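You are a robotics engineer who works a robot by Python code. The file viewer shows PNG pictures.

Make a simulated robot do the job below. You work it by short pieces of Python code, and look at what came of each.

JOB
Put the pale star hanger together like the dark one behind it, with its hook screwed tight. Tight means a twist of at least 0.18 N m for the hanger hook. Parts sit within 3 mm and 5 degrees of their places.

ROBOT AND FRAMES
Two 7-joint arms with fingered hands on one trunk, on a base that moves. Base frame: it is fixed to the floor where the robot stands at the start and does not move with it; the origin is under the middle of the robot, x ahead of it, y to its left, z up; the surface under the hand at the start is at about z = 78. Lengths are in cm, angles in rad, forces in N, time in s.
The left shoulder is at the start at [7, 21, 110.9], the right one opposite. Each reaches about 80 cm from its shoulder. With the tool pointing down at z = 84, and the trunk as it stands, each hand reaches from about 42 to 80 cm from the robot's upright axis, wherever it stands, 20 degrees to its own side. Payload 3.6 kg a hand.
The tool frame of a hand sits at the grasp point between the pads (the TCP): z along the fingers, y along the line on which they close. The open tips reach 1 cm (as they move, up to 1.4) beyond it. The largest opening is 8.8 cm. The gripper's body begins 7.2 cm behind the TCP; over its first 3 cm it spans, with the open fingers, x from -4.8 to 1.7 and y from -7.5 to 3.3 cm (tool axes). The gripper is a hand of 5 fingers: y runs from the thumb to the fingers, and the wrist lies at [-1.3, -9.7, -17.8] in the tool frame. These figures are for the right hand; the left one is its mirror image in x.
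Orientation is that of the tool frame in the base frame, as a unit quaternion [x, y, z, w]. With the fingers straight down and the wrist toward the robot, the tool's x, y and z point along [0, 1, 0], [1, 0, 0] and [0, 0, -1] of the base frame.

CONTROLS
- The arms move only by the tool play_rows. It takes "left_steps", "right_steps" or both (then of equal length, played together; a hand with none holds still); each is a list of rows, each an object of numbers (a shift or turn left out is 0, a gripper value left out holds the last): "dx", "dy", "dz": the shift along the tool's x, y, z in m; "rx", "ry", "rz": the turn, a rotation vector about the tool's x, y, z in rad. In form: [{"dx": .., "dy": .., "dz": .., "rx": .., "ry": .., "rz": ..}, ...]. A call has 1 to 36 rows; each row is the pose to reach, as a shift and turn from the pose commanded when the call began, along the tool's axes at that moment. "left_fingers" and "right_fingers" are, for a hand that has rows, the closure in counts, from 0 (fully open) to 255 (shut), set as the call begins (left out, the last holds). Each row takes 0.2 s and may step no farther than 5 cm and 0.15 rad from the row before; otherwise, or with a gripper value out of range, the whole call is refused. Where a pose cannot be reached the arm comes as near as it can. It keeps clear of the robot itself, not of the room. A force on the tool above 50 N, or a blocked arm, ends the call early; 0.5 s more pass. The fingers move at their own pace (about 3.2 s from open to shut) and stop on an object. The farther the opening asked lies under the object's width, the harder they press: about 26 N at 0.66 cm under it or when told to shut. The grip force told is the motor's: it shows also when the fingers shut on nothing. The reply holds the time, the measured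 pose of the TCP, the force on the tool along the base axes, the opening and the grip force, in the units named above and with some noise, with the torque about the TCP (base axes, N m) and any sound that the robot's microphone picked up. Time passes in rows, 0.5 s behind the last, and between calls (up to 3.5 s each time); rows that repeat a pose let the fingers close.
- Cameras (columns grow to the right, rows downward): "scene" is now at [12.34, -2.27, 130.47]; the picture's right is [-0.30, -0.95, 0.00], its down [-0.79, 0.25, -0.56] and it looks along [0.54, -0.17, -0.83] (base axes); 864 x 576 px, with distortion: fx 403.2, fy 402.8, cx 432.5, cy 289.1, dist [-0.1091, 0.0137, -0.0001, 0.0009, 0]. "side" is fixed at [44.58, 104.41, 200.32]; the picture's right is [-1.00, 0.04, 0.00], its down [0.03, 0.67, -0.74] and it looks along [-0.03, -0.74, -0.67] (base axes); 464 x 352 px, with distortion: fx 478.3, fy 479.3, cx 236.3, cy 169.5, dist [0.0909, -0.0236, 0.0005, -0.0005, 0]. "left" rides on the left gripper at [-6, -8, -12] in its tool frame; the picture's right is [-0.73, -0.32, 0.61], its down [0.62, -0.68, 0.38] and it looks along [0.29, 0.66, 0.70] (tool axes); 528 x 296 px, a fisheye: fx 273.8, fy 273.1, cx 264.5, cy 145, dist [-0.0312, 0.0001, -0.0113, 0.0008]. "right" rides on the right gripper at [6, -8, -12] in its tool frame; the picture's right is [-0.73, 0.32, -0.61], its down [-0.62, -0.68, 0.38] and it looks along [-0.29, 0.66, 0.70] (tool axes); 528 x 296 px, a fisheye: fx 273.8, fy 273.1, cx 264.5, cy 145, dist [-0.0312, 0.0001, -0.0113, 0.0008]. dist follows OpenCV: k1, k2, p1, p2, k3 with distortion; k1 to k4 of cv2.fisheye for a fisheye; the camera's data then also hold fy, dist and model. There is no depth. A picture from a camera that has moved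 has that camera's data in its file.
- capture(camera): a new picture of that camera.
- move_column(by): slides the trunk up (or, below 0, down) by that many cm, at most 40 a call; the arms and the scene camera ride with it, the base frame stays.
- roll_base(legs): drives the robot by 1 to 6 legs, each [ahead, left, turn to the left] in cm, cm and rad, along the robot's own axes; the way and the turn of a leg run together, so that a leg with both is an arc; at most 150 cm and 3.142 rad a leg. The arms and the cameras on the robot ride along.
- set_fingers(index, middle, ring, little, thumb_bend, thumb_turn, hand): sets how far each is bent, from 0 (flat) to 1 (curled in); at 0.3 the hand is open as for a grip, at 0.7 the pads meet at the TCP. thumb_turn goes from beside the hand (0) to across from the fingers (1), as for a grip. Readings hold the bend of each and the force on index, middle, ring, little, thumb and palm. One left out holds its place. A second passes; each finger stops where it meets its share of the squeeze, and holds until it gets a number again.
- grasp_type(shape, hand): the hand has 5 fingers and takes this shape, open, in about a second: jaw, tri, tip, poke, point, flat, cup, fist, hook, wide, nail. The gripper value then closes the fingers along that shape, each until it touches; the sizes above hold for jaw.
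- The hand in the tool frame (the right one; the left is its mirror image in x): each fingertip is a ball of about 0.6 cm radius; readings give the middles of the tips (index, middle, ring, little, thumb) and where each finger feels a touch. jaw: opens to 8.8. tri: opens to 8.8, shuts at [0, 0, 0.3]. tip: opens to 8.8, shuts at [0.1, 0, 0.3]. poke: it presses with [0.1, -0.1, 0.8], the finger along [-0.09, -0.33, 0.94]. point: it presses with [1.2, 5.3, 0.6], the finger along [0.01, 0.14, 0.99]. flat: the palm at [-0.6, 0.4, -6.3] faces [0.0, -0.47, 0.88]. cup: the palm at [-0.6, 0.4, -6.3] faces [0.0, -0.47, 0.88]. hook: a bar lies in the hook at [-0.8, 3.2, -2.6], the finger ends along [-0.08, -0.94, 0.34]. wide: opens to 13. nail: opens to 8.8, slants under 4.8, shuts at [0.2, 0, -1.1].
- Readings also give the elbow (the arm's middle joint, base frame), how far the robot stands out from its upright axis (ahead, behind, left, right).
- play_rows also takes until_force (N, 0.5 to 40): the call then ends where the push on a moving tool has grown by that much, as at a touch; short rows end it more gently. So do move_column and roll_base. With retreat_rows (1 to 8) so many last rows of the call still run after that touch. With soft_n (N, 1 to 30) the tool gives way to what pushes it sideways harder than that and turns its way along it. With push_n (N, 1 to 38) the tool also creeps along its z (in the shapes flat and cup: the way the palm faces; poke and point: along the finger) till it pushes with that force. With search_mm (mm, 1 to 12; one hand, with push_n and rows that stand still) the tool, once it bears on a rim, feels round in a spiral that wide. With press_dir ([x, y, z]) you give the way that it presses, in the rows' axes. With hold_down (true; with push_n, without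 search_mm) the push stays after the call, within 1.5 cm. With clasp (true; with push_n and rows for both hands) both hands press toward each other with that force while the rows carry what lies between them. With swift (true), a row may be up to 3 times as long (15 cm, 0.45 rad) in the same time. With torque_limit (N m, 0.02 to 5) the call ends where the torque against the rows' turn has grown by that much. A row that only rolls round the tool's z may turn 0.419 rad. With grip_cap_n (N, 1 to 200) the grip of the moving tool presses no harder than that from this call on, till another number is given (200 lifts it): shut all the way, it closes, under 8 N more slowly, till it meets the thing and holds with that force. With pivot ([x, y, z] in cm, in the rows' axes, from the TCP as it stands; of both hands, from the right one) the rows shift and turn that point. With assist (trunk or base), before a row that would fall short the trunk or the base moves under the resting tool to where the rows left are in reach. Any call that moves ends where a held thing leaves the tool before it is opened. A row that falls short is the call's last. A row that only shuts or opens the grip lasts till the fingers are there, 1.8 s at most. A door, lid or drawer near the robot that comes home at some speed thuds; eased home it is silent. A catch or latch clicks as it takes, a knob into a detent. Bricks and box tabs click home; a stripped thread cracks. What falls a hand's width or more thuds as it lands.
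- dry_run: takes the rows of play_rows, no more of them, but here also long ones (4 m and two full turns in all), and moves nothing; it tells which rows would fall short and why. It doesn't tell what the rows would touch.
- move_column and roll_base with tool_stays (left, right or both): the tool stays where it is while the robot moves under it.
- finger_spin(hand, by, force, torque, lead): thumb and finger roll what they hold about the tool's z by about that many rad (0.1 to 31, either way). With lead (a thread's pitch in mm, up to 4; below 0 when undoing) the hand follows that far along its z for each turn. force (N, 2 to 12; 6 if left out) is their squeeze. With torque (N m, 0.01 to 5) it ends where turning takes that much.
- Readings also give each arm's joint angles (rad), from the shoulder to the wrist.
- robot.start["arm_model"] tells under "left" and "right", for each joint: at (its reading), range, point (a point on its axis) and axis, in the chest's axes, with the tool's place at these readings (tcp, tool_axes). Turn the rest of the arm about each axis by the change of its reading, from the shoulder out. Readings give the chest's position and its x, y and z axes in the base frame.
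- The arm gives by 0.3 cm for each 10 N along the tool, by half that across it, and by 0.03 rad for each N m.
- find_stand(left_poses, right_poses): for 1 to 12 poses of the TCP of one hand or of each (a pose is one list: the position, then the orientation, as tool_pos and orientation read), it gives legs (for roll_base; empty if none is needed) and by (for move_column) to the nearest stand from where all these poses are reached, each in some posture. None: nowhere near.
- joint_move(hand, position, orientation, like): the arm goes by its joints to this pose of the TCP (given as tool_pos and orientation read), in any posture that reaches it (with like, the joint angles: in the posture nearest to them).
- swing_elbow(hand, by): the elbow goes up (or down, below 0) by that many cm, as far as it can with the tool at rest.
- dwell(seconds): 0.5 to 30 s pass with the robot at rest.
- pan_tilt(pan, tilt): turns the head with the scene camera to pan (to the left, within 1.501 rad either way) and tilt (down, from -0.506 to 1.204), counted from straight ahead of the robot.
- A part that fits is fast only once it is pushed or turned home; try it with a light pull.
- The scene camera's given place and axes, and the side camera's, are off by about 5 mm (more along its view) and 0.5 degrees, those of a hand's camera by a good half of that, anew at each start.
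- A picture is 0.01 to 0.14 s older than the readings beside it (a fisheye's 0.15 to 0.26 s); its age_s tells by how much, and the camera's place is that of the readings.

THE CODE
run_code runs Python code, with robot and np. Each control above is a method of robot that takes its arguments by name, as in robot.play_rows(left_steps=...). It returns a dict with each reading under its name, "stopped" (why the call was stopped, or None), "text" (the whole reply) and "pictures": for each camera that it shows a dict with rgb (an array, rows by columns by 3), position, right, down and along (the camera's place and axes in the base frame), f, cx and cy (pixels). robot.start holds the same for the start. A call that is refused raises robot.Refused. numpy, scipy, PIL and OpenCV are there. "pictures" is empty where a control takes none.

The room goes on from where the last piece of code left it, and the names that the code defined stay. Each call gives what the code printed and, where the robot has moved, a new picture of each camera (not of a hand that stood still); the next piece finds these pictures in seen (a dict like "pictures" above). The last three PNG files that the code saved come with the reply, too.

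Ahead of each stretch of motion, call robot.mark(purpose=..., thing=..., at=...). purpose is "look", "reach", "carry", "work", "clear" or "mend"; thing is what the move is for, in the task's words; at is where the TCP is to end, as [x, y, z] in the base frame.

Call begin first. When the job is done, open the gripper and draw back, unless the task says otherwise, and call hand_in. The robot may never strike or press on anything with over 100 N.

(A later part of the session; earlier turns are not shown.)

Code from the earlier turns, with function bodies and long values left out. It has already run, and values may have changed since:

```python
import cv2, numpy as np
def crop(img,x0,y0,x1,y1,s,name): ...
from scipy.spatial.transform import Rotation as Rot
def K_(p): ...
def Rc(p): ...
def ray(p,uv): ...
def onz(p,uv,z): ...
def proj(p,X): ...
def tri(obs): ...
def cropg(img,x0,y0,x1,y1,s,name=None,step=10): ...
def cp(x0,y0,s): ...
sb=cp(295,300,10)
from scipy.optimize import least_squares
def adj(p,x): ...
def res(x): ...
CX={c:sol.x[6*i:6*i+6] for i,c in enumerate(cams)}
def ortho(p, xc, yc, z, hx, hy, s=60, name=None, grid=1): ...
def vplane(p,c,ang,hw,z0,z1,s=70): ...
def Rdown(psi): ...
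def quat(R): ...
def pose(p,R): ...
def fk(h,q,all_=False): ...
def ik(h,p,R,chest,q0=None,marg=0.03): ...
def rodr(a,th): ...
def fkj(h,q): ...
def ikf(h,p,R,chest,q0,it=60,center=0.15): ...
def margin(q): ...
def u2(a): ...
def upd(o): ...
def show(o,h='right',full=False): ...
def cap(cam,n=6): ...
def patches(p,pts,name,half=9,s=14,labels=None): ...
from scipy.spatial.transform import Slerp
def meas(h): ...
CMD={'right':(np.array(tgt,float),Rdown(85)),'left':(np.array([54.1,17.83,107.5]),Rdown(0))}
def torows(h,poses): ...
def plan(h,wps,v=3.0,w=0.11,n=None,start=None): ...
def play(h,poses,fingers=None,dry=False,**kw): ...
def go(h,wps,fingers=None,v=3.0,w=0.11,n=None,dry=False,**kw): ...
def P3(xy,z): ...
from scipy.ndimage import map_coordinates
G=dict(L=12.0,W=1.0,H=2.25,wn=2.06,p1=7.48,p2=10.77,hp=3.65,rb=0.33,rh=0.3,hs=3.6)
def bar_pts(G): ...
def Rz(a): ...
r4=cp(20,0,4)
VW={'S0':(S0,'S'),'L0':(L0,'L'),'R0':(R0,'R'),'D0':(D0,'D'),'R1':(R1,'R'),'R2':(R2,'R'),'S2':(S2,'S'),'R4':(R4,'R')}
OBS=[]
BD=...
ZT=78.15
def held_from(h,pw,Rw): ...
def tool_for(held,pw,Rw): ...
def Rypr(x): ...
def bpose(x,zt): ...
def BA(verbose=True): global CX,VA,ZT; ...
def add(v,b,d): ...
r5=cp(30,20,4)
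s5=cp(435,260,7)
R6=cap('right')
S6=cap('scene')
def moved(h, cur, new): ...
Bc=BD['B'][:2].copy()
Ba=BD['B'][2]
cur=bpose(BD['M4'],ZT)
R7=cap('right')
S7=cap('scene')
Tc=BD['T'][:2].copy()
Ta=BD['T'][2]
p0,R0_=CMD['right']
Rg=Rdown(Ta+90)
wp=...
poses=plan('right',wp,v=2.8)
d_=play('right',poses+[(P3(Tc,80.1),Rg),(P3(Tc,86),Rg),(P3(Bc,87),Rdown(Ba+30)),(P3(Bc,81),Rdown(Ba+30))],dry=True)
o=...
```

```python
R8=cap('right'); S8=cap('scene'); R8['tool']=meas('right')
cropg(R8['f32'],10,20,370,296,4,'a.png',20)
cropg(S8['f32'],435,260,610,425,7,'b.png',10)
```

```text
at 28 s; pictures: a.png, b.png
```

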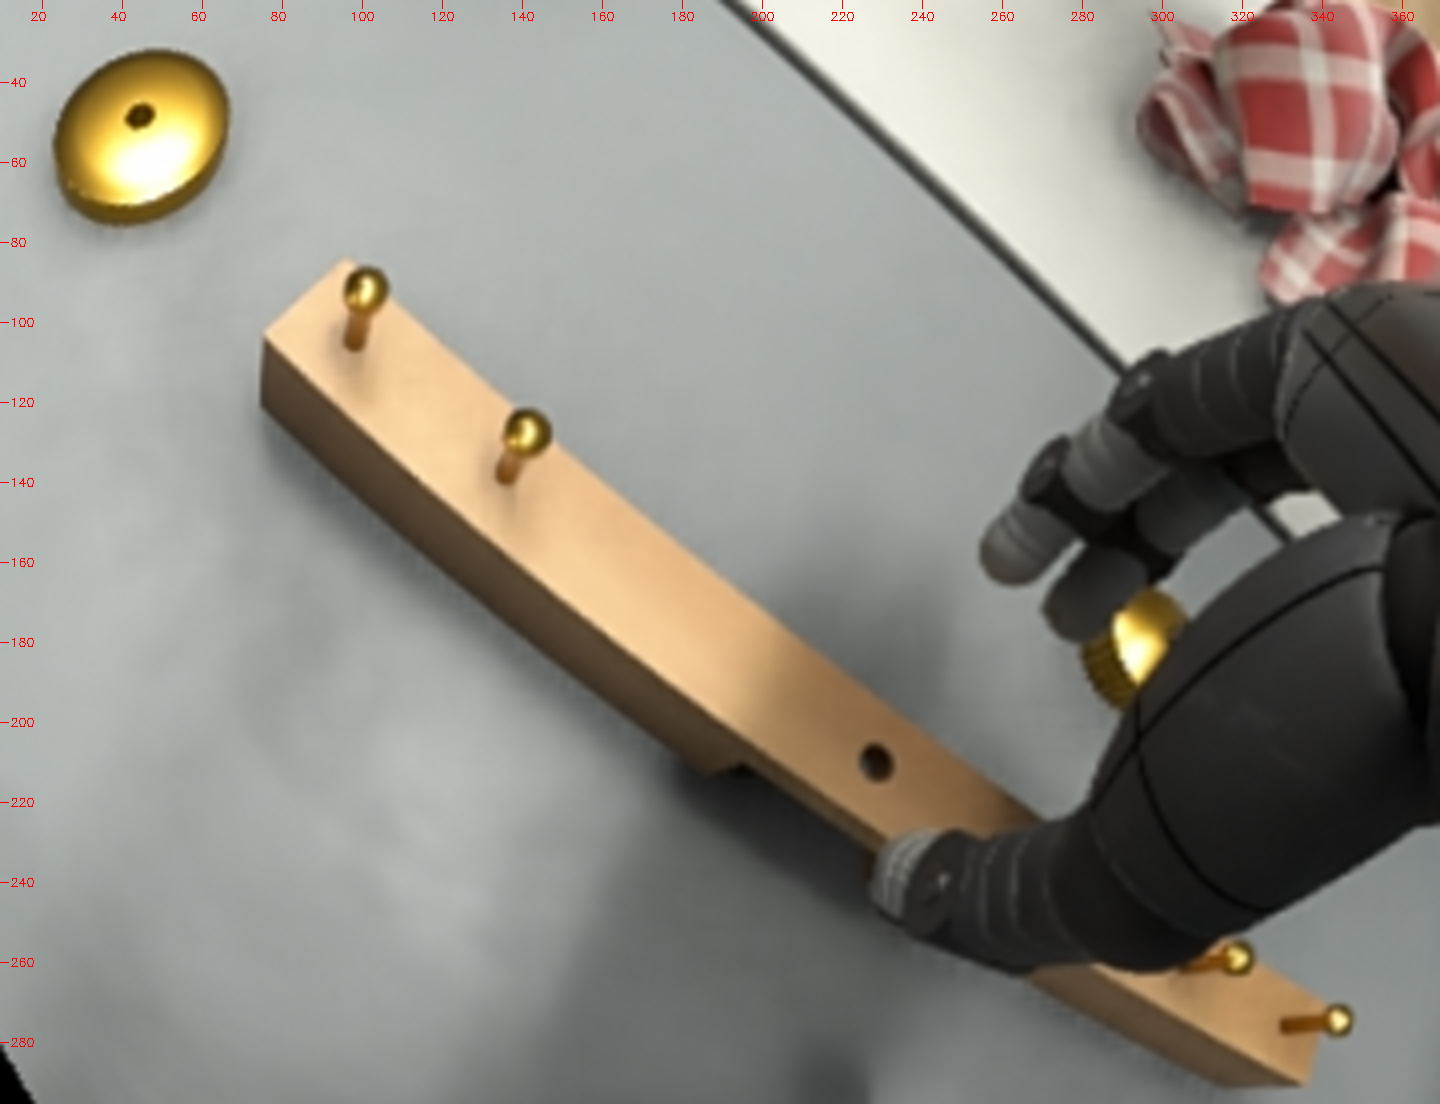

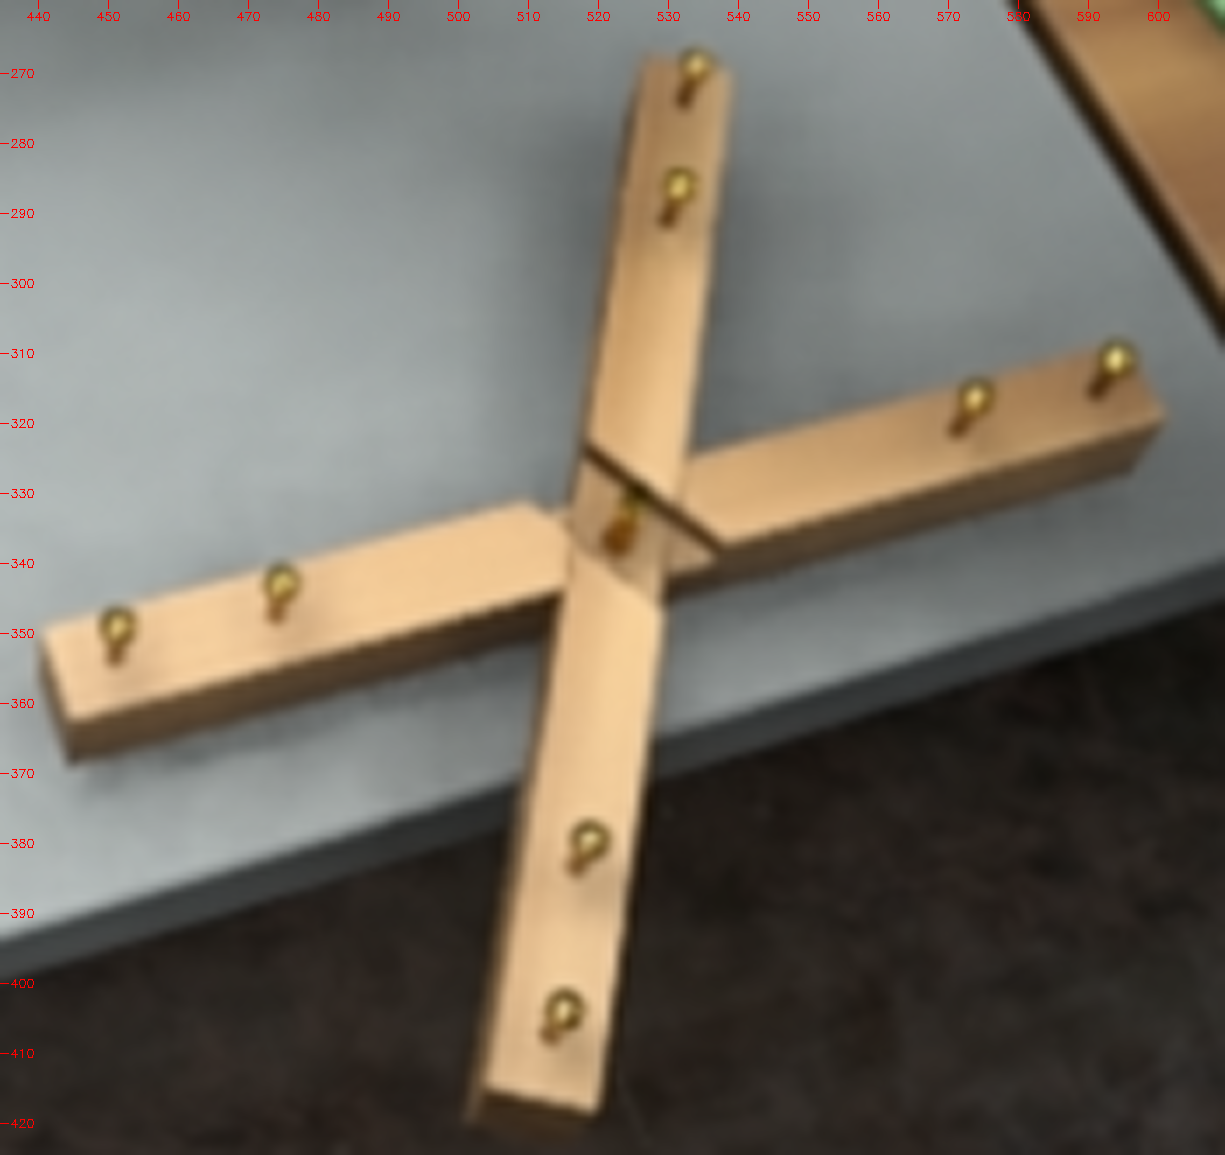

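```python
r8=cp(10,20,4)
VW['R8']=(R8,'R'); VW['S8']=(S8,'S')
add('R8','T',{'4':r8(366,289),'3':r8(527,431),'ht':r8(876,762),'2':r8(1236,958),'1':r8(1337,1020),'nrt':r8(263,333),'nrb':r8(261,405),'frt':r8(1305,1083)})
add('S8','B1',{'1':s5(117,626),'2':s5(281,583),'3':s5(975,397),'4':s5(1116,359)})
add('S8','M5',{'1':s5(697,65),'2':s5(679,186),'3':s5(589,839),'4':s5(563,1009)})
def track(pa,uva,pb,uvb,half=5):
    # refine uvb so that the patch of pb there matches the patch of pa at uva
    g_=np.mgrid[-half:half+1,-half:half+1].reshape(2,-1).astype(float)
    def smp(p,uv):
        a=np.stack([map_coordinates(p['f32'][...,c],[g_[0]+uv[1],g_[1]+uv[0]],order=1) for c in range(3)]).ravel(); a=a-a.mean(); return a/np.linalg.norm(a)
    A=smp(pa,uva)
    best=max([(A@smp(pb,np.array(uvb)+[i,j]),i,j) for i in range(-3,4) for j in range(-3,4)])
    s=least_squares(lambda x:smp(pb,x)-A,np.array(uvb)+best[1:],diff_step=1e-4)
    return s.x,A@smp(pb,s.x)
def bw(b,n):
    p,R=bpose(BD[b],ZT); return p+R@bar_pts(G)[n]
def anchor(v,items,ref='S0'):
    pa=adj(VW[v][0],CX[VW[v][1]])
    for b,n in items:
        uv0=[o_[3] for o_ in OBS if o_[:3]==(ref,b,n)][0]; pr=proj(pa,bw(b,n))[0]
        uv,c=track(VW[ref][0],uv0,VW[v][0],pr); print(b,n,uv-pr,round(c,2),end='; ')
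        if c>0.85: add(v,b,{n:uv})
    print()
SA=[('Sa','3'),('Sa','4'),('Sb','3'),('Sb','4'),('Sc','3'),('Sc','4')]
anchor('S8',SA+[('T','3'),('T','4')])
BD['B1']=np.array([33.8,-23.1,88.8]); BD['M5']=np.array([33.8,-23.1,-31])
BA()
```

```text
Sa 3 [-0.109 -0.055] 0.99; Sa 4 [-0.084 -0.003] 0.99; Sb 3 [-0.16  -0.178] 0.99; Sb 4 [-0.176  0.045] 0.98; Sc 3 [-0.013  0.068] 0.97; Sc 4 [-0.105 -0.   ] 0.98; T 3 [-0.024 -0.   ] 0.99; T 4 [-0.046  0.017] 0.99; 
cost 85.8 zt 77.995 [(('R2', 'M1', 'Ufrb'), np.float64(3.9)), (('R4', 'M2', 'h'), np.float64(2.3)), (('R4', 'M2', '3'), np.float64(2.3)), (('R1', 'M0', 'Nnlt'), np.float64(2.2))]
{'L': 11.983, 'W': 0.976, 'H': 2.33, 'wn': 2.098, 'p1': 7.498, 'p2': 10.794, 'hp': 3.797, 'rb': 0.33, 'rh': 0.3, 'hs': 3.6}
S [ 0.11  -0.35  -0.072] [ 6.041 -3.182  7.893]
R [-0.187 -0.004  0.107] [ 1.317  1.821 -1.517]
T [56.841 -3.617  2.977]
M0 [44.74   4.264  3.04 ]
M1 [44.154  7.223  2.304]
M2 [44.296  7.546 -4.37 ]
B [ 34.397 -23.152  88.843]
Sa [ 62.262 -23.094  61.694]
Sb [ 62.262 -23.078   1.701]
Sc [ 62.27  -23.105 -58.291]
M3 [ 34.699 -23.759  82.013 -25.44  -18.088  -1.24 ]
M4 [ 34.415 -23.161  81.843 -30.675   0.074  -0.268]
B1 [ 33.683 -22.857  88.678]
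M5 [ 33.656 -22.848 -31.45 ]
R8 [-0.006 -0.004  0.043] [-1.153  0.382  1.299]
S8 [-0.002  0.001 -0.01 ] [ 0.038 -0.197 -0.111]
at 28 s; pictures: none, as the robot has not moved
```

```python
Tc=BD['T'][:2].copy(); Ta=BD['T'][2]; Rg=Rdown(Ta+90)
o=go('right',[(P3(Tc+[0,0.05],80.15),Rg)],fingers=160,v=1.2); show(o)
if np.linalg.norm(o['right_contact_force'])<3:
    o=play('right',[CMD['right']],fingers=255,grip_cap_n=14); show(o)
R9=cap('right'); S9=cap('scene'); R9['tool']=meas('right')
cropg(R9['f32'],20,0,380,296,4,'a.png',20)
```

```text
rows 4 err [-0.071  0.067  0.06 ] [-0.232  0.109  0.001]
t 29.5 stopped: None
  tool_pos [56.77, -3.5, 80.21]
  orientation [-0.026, 1.0, -0.002, -0.001]
  contact_force [-0.2, -0.8, -0.7]
  moment [0.0, 0.05, 0.01]
  width 3.36
  gripper_force 0.1
  bend [0.55, 0.56, 0.95, 0.96, 0.55, 1.0]
  finger forces [0.0, 0.1, 0.0, 0.1, 0.1, 0.1]
  fingertips [[0.69, 2.25, 0.31], [-0.67, 2.2, 0.33], [-2.0, -0.62, -4.66], [-2.93, -0.68, -5.26], [0.04, -2.28, 0.2]]
  joint angles [1.347, 0.408, -1.602, 1.147, 2.0, -1.009, -1.089]
  chest [0.38, 0.01, 110.72]
  * right joints allow a turn about the tool's z of [0.524, -0.524]
rows 1 err [-0.091  0.057  0.01 ] [-0.232  0.109  0.001]
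t 31.4 stopped: None
  tool_pos [56.75, -3.51, 80.16]
  orientation [-0.026, 1.0, -0.002, -0.001]
  contact_force [-0.4, 0.4, -0.1]
  moment [0.0, -0.04, 0.0]
  width 1.79
  gripper_force 14.1
  bend [0.64, 0.64, 0.99, 1.0, 0.62, 1.0]
  finger forces [5.7, 5.4, 0.0, 0.1, 11.3, 0.0]
  fingertips [[0.64, 1.42, 0.23], [-0.77, 1.35, 0.17], [-2.1, -0.68, -5.1], [-3.02, -0.65, -5.73], [0.08, -1.42, 0.23]]
  joint angles [1.346, 0.408, -1.602, 1.147, 2.0, -1.007, -1.091]
  chest [0.37, 0.01, 110.72]
  * left_mean force [-0.09, 0.18, 0.07]
  * right_mean force [-0.01, 0.12, 0.23]
  * right_touch [[0.7, 0.97, 0.29], [-0.79, 1.0, 0.22], None, None, [0.01, -0.97, 0.25]]
  * right joints allow a turn about the tool's z of [0.524, -0.524]
at 31 s; pictures: scene, right, side, a.png
```

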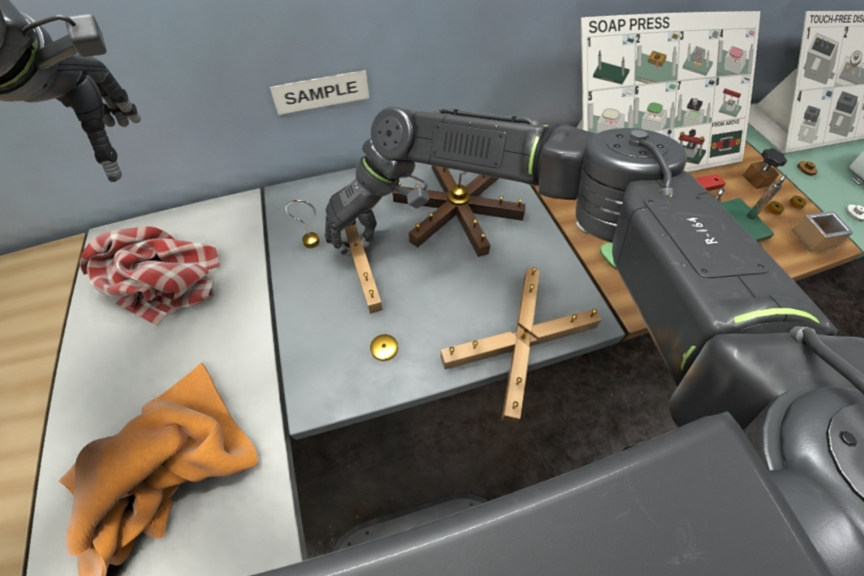

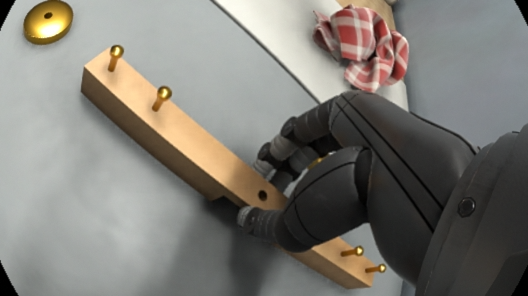

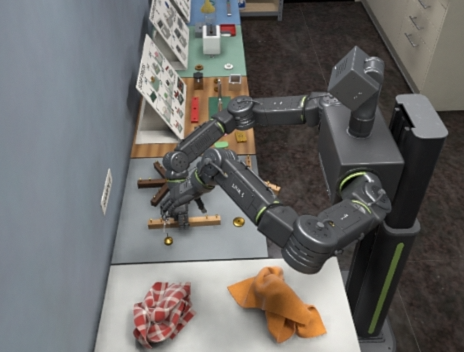

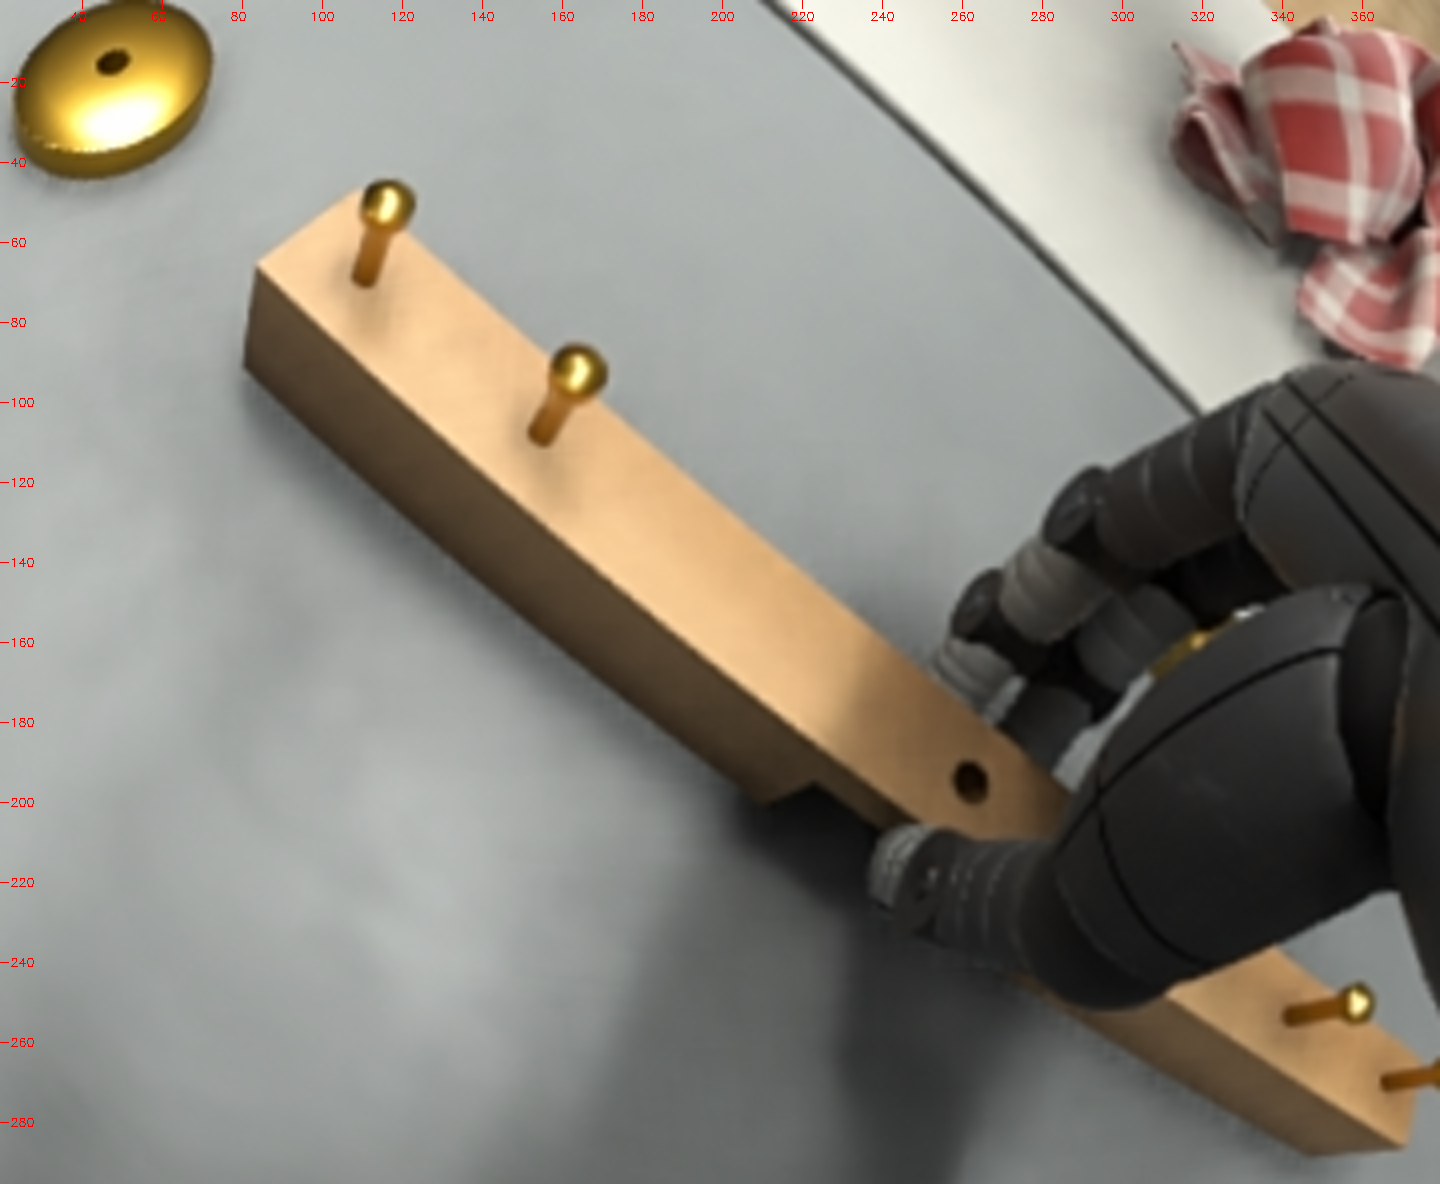

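```python
VW['R9']=(R9,'R')
add('R9','T1',{'4':r4(388,206),'3':r4(578,372),'ht':r4(971,782),'2':r4(1355,1003),'nrt':r4(256,264),'nrb':r4(244,368),'frt':r4(1407,1146),'frb':r4(1311,1157)})
def fitbody(b,x0,views):
    bp=bar_pts(G); cs={v:VA.get(v) or adj(VW[v][0],CX[VW[v][1]]) for v in views}
    ob=[o_ for o_ in OBS if o_[1]==b and o_[0] in views]
    def f(x):
        p,R=bpose(x,ZT); return np.concatenate([proj(cs[v],p+R@bp[n])[0]-uv for v,_,n,uv in ob])
    s=least_squares(f,x0); BD[b]=s.x; print(b,s.x,np.abs(s.fun).max())
fitbody('T1',[56.8,-3.6,2],['R9'])
HT=held_from('right',*bpose(BD['T1'],ZT))
Bc=BD['B1'][:2].copy(); Ba=BD['B1'][2]
pf,Rf=tool_for(HT,P3(Bc,ZT),Rz(Ba-60)); print(pf)
robot.mark(purpose='carry',thing='top bar of the pale hanger',at=[float(v) for v in pf+[0,0,1]])
p0,R0_=CMD['right']
wp=[(p0+[0,0,2.5],R0_),(p0+[-3,-2,6.5],R0_),(pf+[1.5,1.3,7],Rf),(pf+[0,0,3.6],Rf)]
poses=plan('right',wp,v=2.2)
d_=play('right',poses+[(pf,Rf)],dry=True)
if d_['text'].startswith('every'):
    o=play('right',poses); show(o)
    R10=cap('right'); S10=cap('scene'); R10['tool']=meas('right')
    cropg(R10['f32'],50,0,410,296,4,'a.png',20)
    cropg(S10['f32'],435,260,610,425,7,'b.png',10)
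```

```text
T1 [56.84  -3.492  2.834] 1.0507650021087898
[ 33.61  -22.912  80.16 ]
every row is in reach
right fingertips at the last pose, as now bent (base frame): [[32.3, -22.0, 79.9], [33.7, -21.4, 80.0], [35.7, -22.4, 85.3], [36.5, -22.0, 85.9], [34.3, -24.1, 80.0]]
rows 20 err [ 0.19  -0.138  0.02 ] [ 0.006  0.057 -0.223]
t 36.6 stopped: None
  tool_pos [33.8, -23.05, 83.78]
  orientation [-0.247, 0.969, -0.002, -0.001]
  contact_force [0.6, 0.4, -0.3]
  moment [-0.02, 0.04, -0.01]
  width 1.7
  gripper_force 13.8
  bend [0.65, 0.64, 1.0, 1.0, 0.62, 1.0]
  finger forces [5.5, 6.0, 0.1, 0.1, 11.7, 0.1]
  fingertips [[0.72, 1.24, 0.35], [-0.77, 1.35, 0.17], [-2.12, -0.3, -5.53], [-3.13, -0.55, -6.08], [-0.16, -1.36, 0.2]]
  joint angles [1.337, 1.297, -1.616, 2.101, 2.028, -1.218, -1.431]
  chest [0.41, -0.02, 110.77]
  * right_touch [[0.65, 0.95, 0.27], [-0.77, 0.98, 0.26], None, None, [-0.25, -1.08, 0.08]]
  * right joints allow a turn about the tool's z of [1.222, -2.443]
at 37 s; pictures: scene, right, side, a.png, b.png
```

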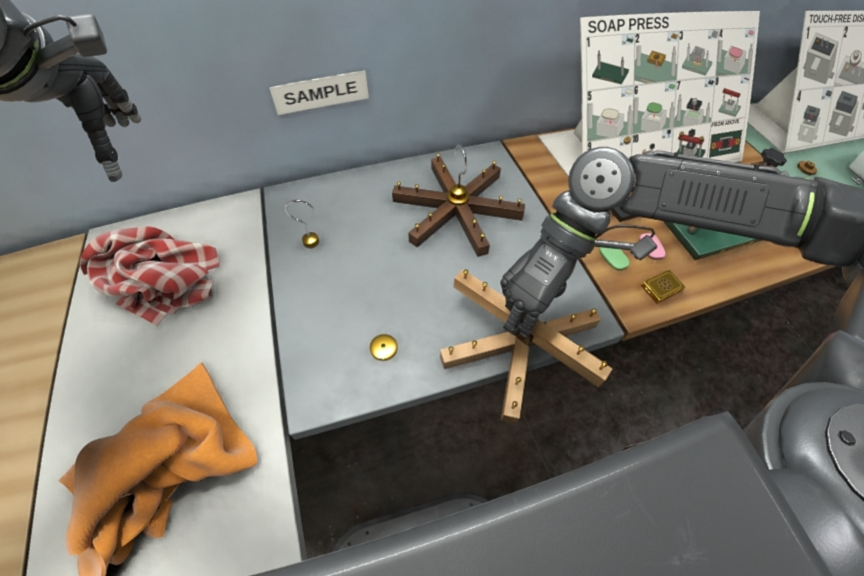

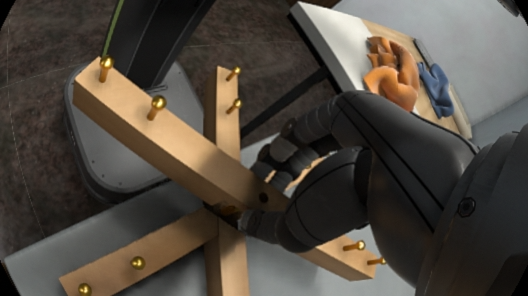

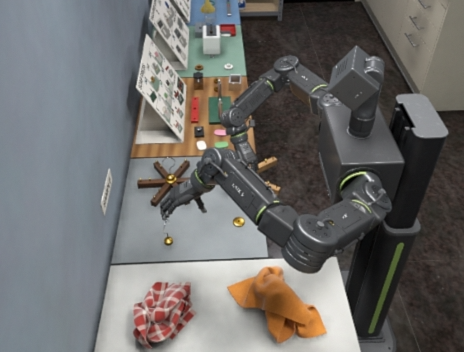

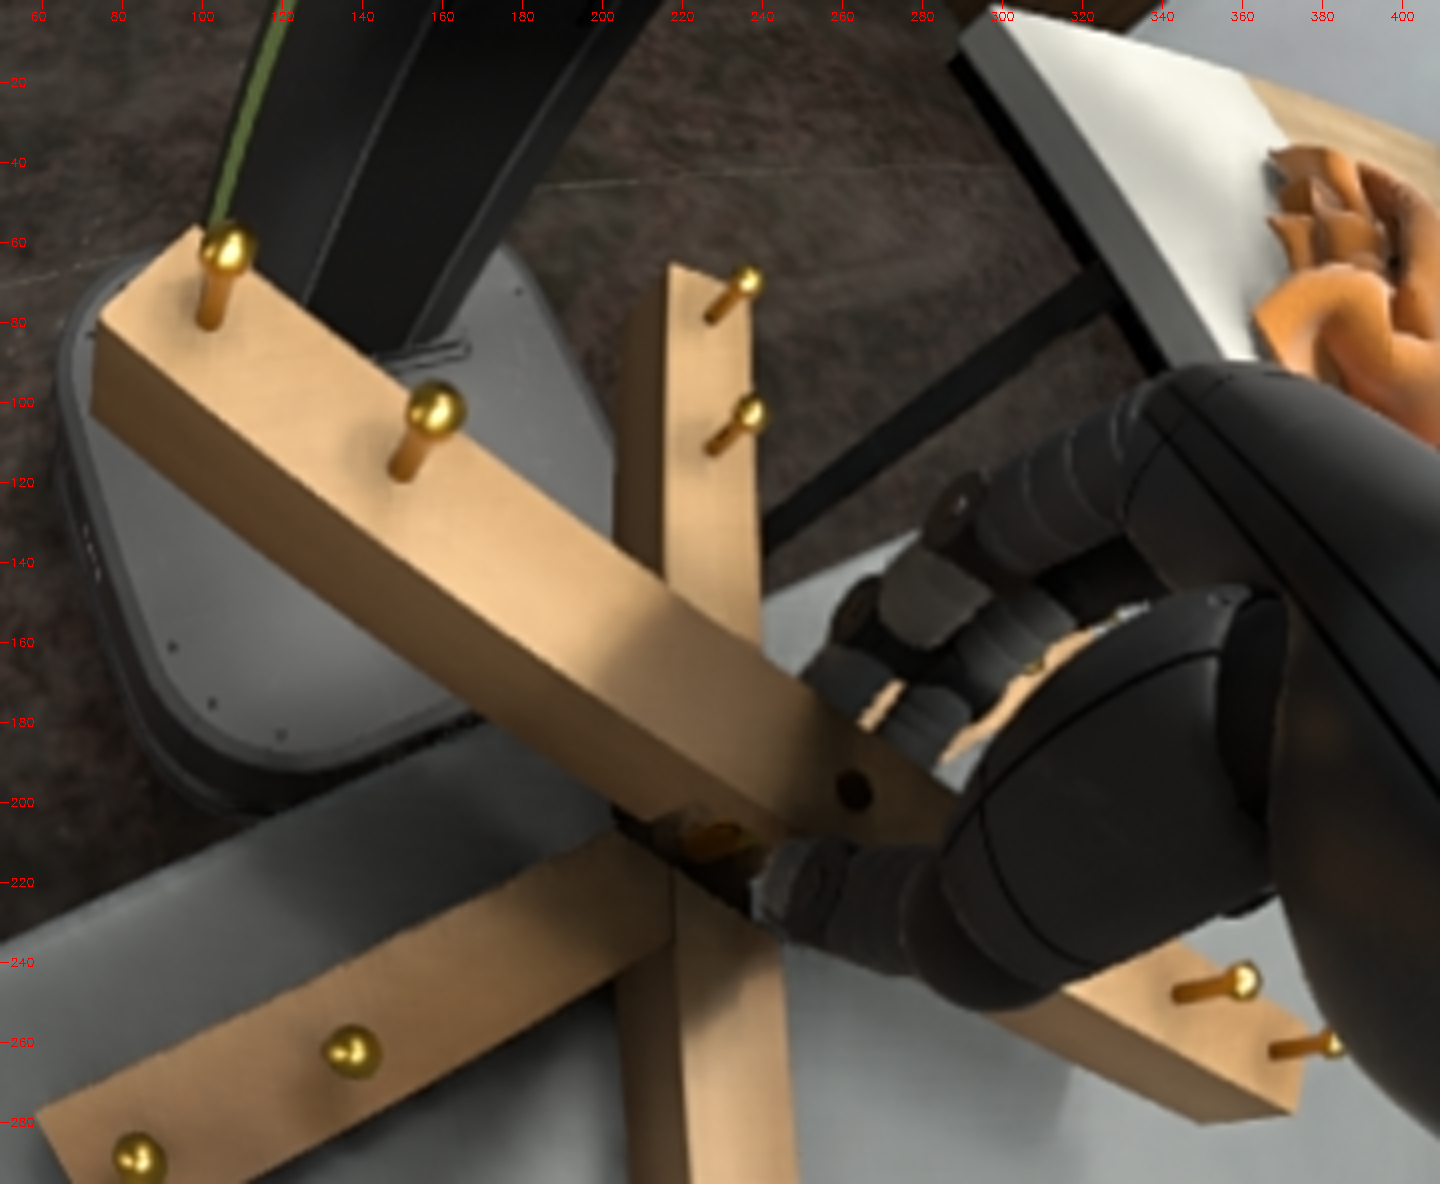

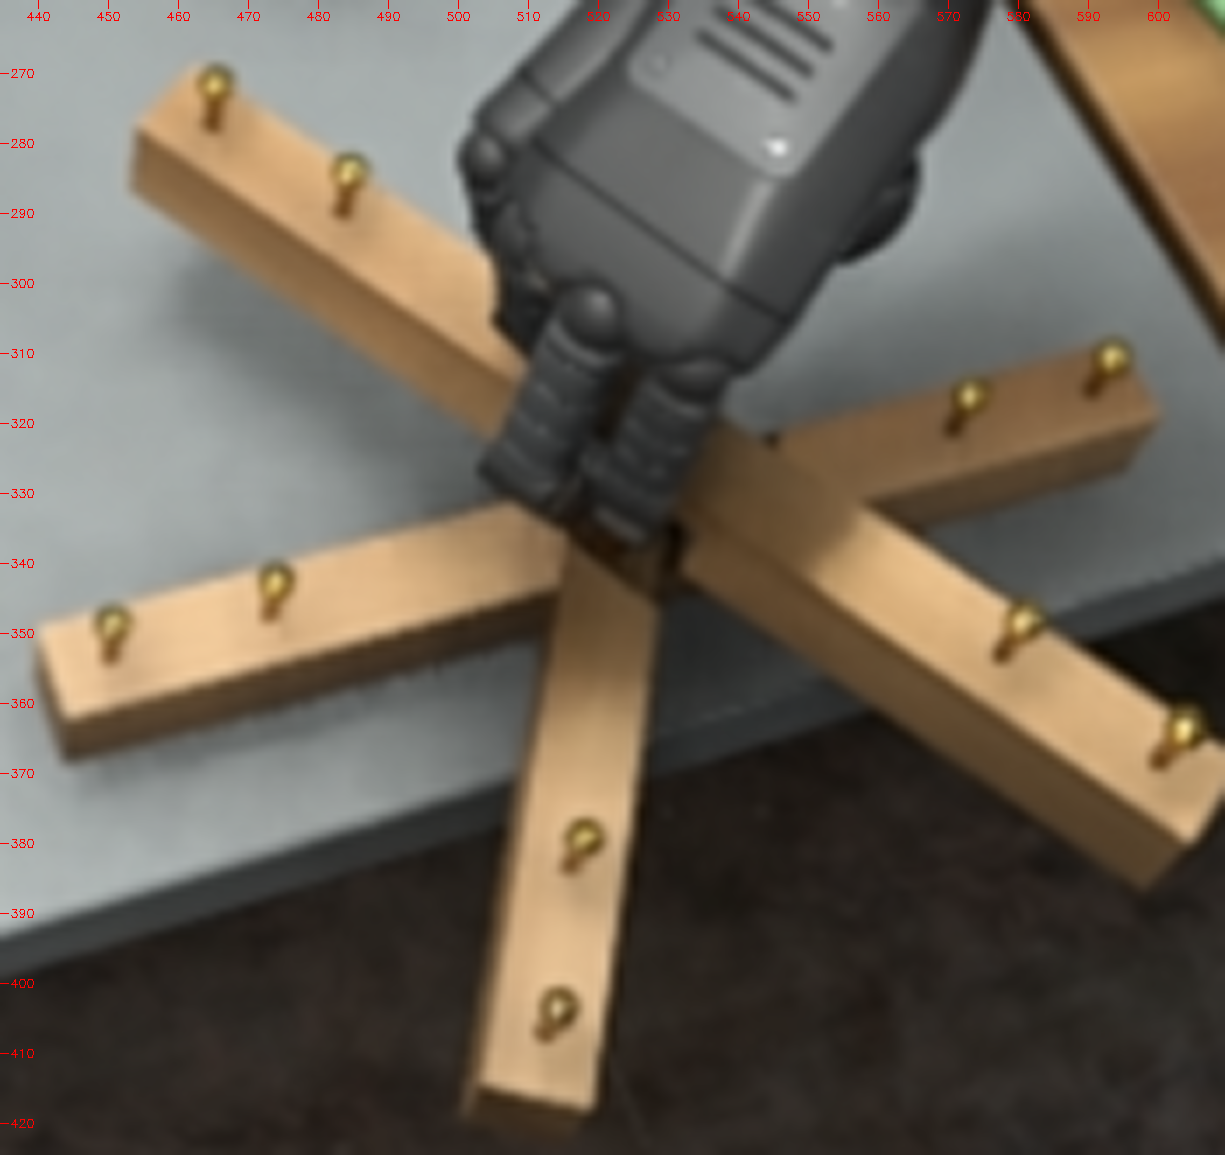

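```python
r10=cp(50,0,4)
VW['R10']=(R10,'R'); VW['S10']=(S10,'S')
add('R10','T2',{'4':r10(228,250),'3':r10(435,409),'ht':r10(853,790),'2':r10(1242,980),'nrt':r10(99,315),'nlt':r10(195,225),'nrb':r10(89,413),'frt':r10(1295,1113),'frb':r10(1201,1125)})
add('R10','B1',{'3':r10(353,1052),'4':r10(139,1160),'nlt':r10(35,1111)})
add('R10','M5',{'4':r10(746,282),'3':r10(750,413),'nrt':r10(670,261)})
add('S10','T2',{'1':s5(215,83),'2':s5(350,171),'3':s5(1023,620),'4':s5(1184,726)})
add('S10','B1',{'1':s5(113,624),'2':s5(276,582),'3':s5(969,396),'4':s5(1112,357)})
add('S10','M5',{'3':s5(584,837),'4':s5(558,1007)})
anchor('S10',SA)
BD['T2']=np.array([33.7,-22.9,81.6,29,0,0.])
BA()
```

```text
Sa 3 [ 0.156 -0.071] 1.0; Sa 4 [-0.041 -0.015] 1.0; Sb 3 [-0.128 -0.071] 0.99; Sb 4 [-0.147  0.167] 1.0; Sc 3 [-0.086 -0.062] 0.99; Sc 4 [-0.144  0.224] 0.99; 
cost 108.3 zt 77.923 [(('R2', 'M1', 'Ufrb'), np.float64(3.8)), (('R4', 'M2', '3'), np.float64(2.4)), (('R4', 'M2', 'h'), np.float64(2.4)), (('R9', 'T1', 'nrb'), np.float64(2.3))]
{'L': 12.006, 'W': 0.981, 'H': 2.347, 'wn': 2.1, 'p1': 7.512, 'p2': 10.809, 'hp': 3.808, 'rb': 0.33, 'rh': 0.3, 'hs': 3.6}
S [ 0.134 -0.337 -0.094] [ 6.001 -3.507  7.301]
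R [-0.196  0.083  0.111] [ 0.987  1.454 -2.9  ]
T [56.883 -3.662  2.927]
M0 [44.771  4.24   2.987]
M1 [44.191  7.195  2.205]
M2 [44.351  7.512 -4.446]
B [ 34.393 -23.207  88.797]
Sa [ 62.292 -23.174  61.633]
Sb [ 62.29  -23.155   1.634]
Sc [ 62.297 -23.181 -58.337]
M3 [ 34.701 -23.816  81.938 -25.484 -18.026  -1.177]
M4 [ 34.412 -23.211  81.765 -30.712   0.142  -0.213]
B1 [ 33.685 -22.916  88.738]
M5 [ 33.647 -22.905 -31.493]
T1 [56.873 -3.517  2.703]
T2 [ 33.768 -23.008  81.598  32.368   0.044  -0.096]
R10 [0.026 0.022 0.015] [ 0.704 -0.446 -0.257]
S10 [ 0.008  0.008 -0.013] [ 0.017 -0.159  0.126]
at 37 s; pictures: none, as the robot has not moved
```

```python
Bc=BD['B1'][:2].copy(); Ta=(BD['B1'][2]-60+BD['M5'][2]+60)/2
HT=held_from('right',*bpose(BD['T2'],ZT))
def objnow(h,H):
    p,R=meas(h); return p+R@H[0],R@H[1]
def ypr(R): return Rot.from_matrix(R).as_euler('ZYX',degrees=True)
cur=objnow('right',HT)
o=play('right',[moved('right',cur,(P3(Bc,z),Rz(Ta))) for z in (81.1,80.55)])
cur=objnow('right',HT); print(cur[0],ypr(cur[1]),Bc,Ta)
if np.linalg.norm(cur[0][:2]-Bc)<0.2:
    poses=[moved('right',cur,(P3(Bc,z),Rz(Ta))) for z in (80.5,80.3,80.0,79.7,79.4,79.15,78.95,78.8)]
    o=play('right',poses,until_force=3); show(o)
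    cur=objnow('right',HT); print(cur[0],ypr(cur[1]))
R11=cap('right'); S11=cap('scene'); R11['tool']=meas('right')
cropg(R11['f32'],50,0,410,296,4,'a.png',20)
cropg(S11['f32'],435,260,610,425,7,'b.png',10)
```

```text
rows 2 err [-0.003 -0.006 -0.072] [0.013 0.066 0.104]
[ 33.5   -22.772  80.458] [28.949  0.006  0.008] [ 33.685 -22.916] 28.622227762420152
at 38 s; pictures: scene, right, side, a.png, b.png
```

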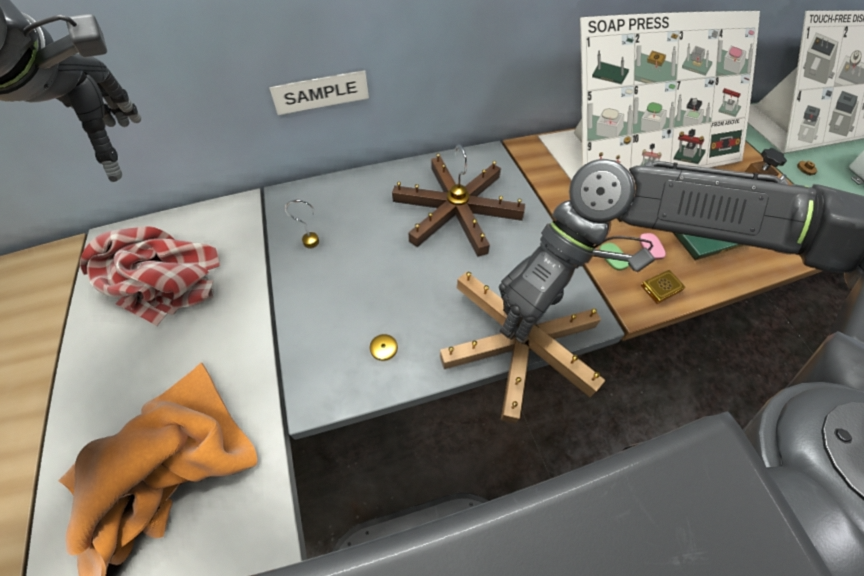

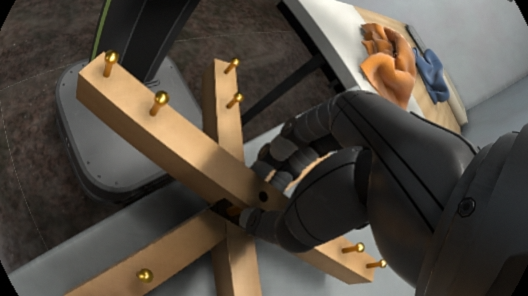

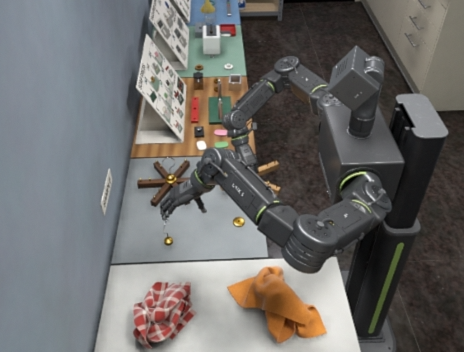

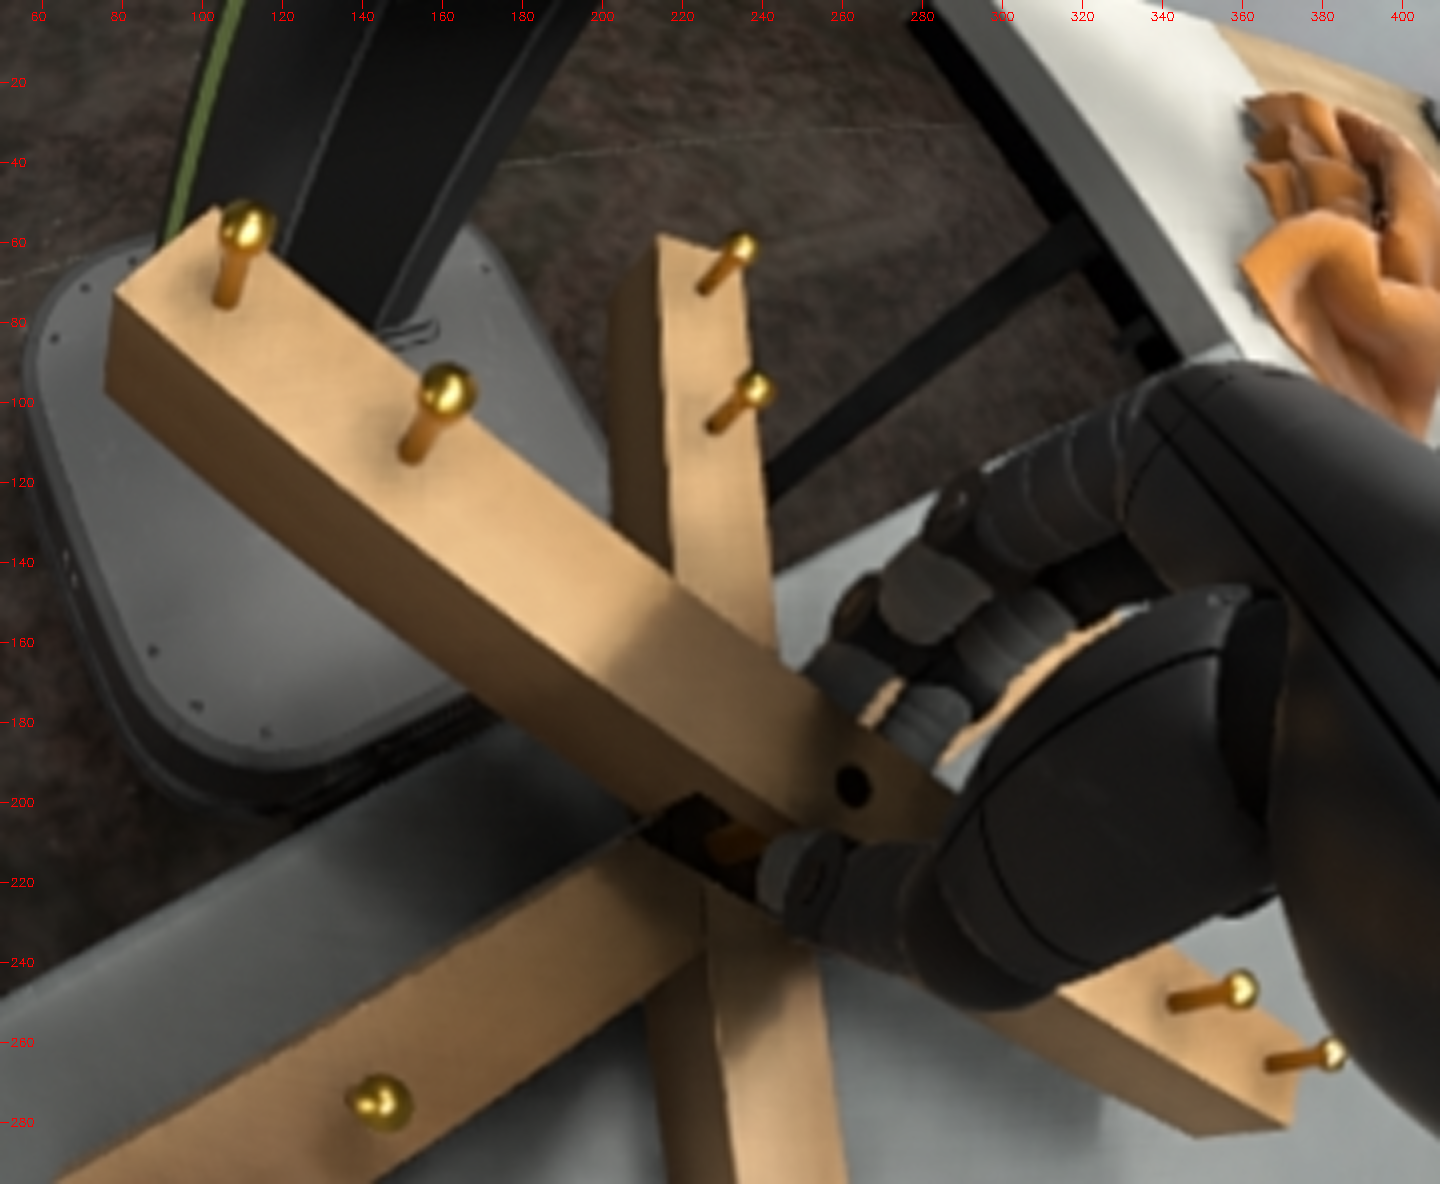

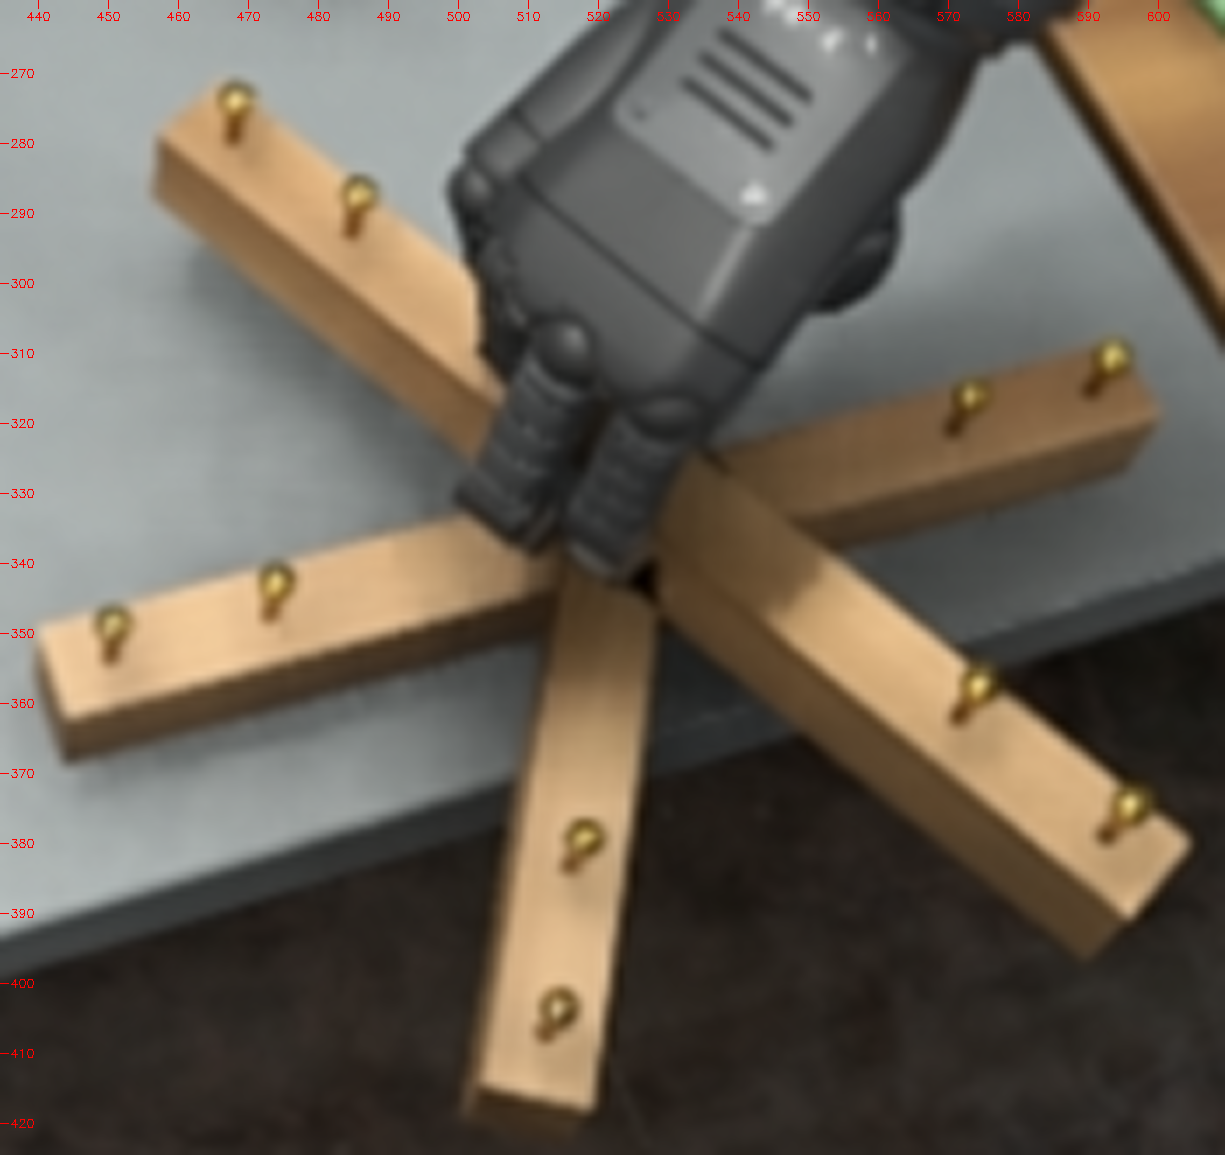

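```python
VW['R11']=(R11,'R'); VW['S11']=(S11,'S')
add('R11','T3',{'4':r10(248,227),'3':r10(447,392),'ht':r10(852,787),'2':r10(1239,990),'1':r10(1331,1054),'nrt':r10(114,291),'nlt':r10(215,205),'nrb':r10(104,391),'frt':r10(1292,1127),'frb':r10(1197,1138)})
add('R11','B1',{'3':r10(384,1103)})
add('R11','M5',{'4':r10(740,247),'3':r10(755,389),'nrt':r10(659,232)})
add('S11','T3',{'1':s5(236,101),'2':s5(358,193),'3':s5(978,684),'4':s5(1130,804)})
add('S11','B1',{'1':s5(113,624),'2':s5(276,582),'3':s5(969,396),'4':s5(1112,357)})
add('S11','M5',{'3':s5(584,837),'4':s5(558,1007)})
BD['T3']=np.array([33.5,-22.8,80.5,28,0,0.])
BA()
```

```text
cost 123.4 zt 77.93 [(('R2', 'M1', 'Ufrb'), np.float64(3.8)), (('R4', 'M2', '3'), np.float64(2.4)), (('R11', 'T3', 'nlt'), np.float64(2.4)), (('R4', 'M2', 'h'), np.float64(2.3))]
{'L': 12.011, 'W': 0.982, 'H': 2.35, 'wn': 2.101, 'p1': 7.511, 'p2': 10.811, 'hp': 3.81, 'rb': 0.33, 'rh': 0.3, 'hs': 3.6}
S [ 0.147 -0.361 -0.108] [ 6.079 -2.977  7.974]
R [-0.16   0.075  0.118] [ 0.071  1.99  -2.503]
T [56.899 -3.633  2.978]
M0 [44.778  4.262  3.035]
M1 [44.193  7.217  2.252]
M2 [44.36   7.541 -4.397]
B [ 34.42  -23.2    88.843]
Sa [ 62.325 -23.146  61.683]
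Sb [ 62.324 -23.127   1.692]
Sc [ 62.331 -23.153 -58.289]
M3 [ 34.729 -23.807  81.947 -25.435 -18.014  -1.158]
M4 [ 34.44  -23.202  81.769 -30.66    0.164  -0.184]
B1 [ 33.713 -22.911  88.755]
M5 [ 33.687 -22.911 -31.424]
T1 [56.882 -3.484  2.746]
T2 [ 33.795 -23.002  81.601  32.4     0.063  -0.058]
T3 [ 33.614 -22.794  80.517  27.086   0.345  -0.29 ]
R11 [ 0.033 -0.075 -0.011] [-2.986 -0.362 -0.375]
S11 [ 0.002  0.001 -0.011] [-0.138 -0.273 -0.036]
at 38 s; pictures: none, as the robot has not moved
```

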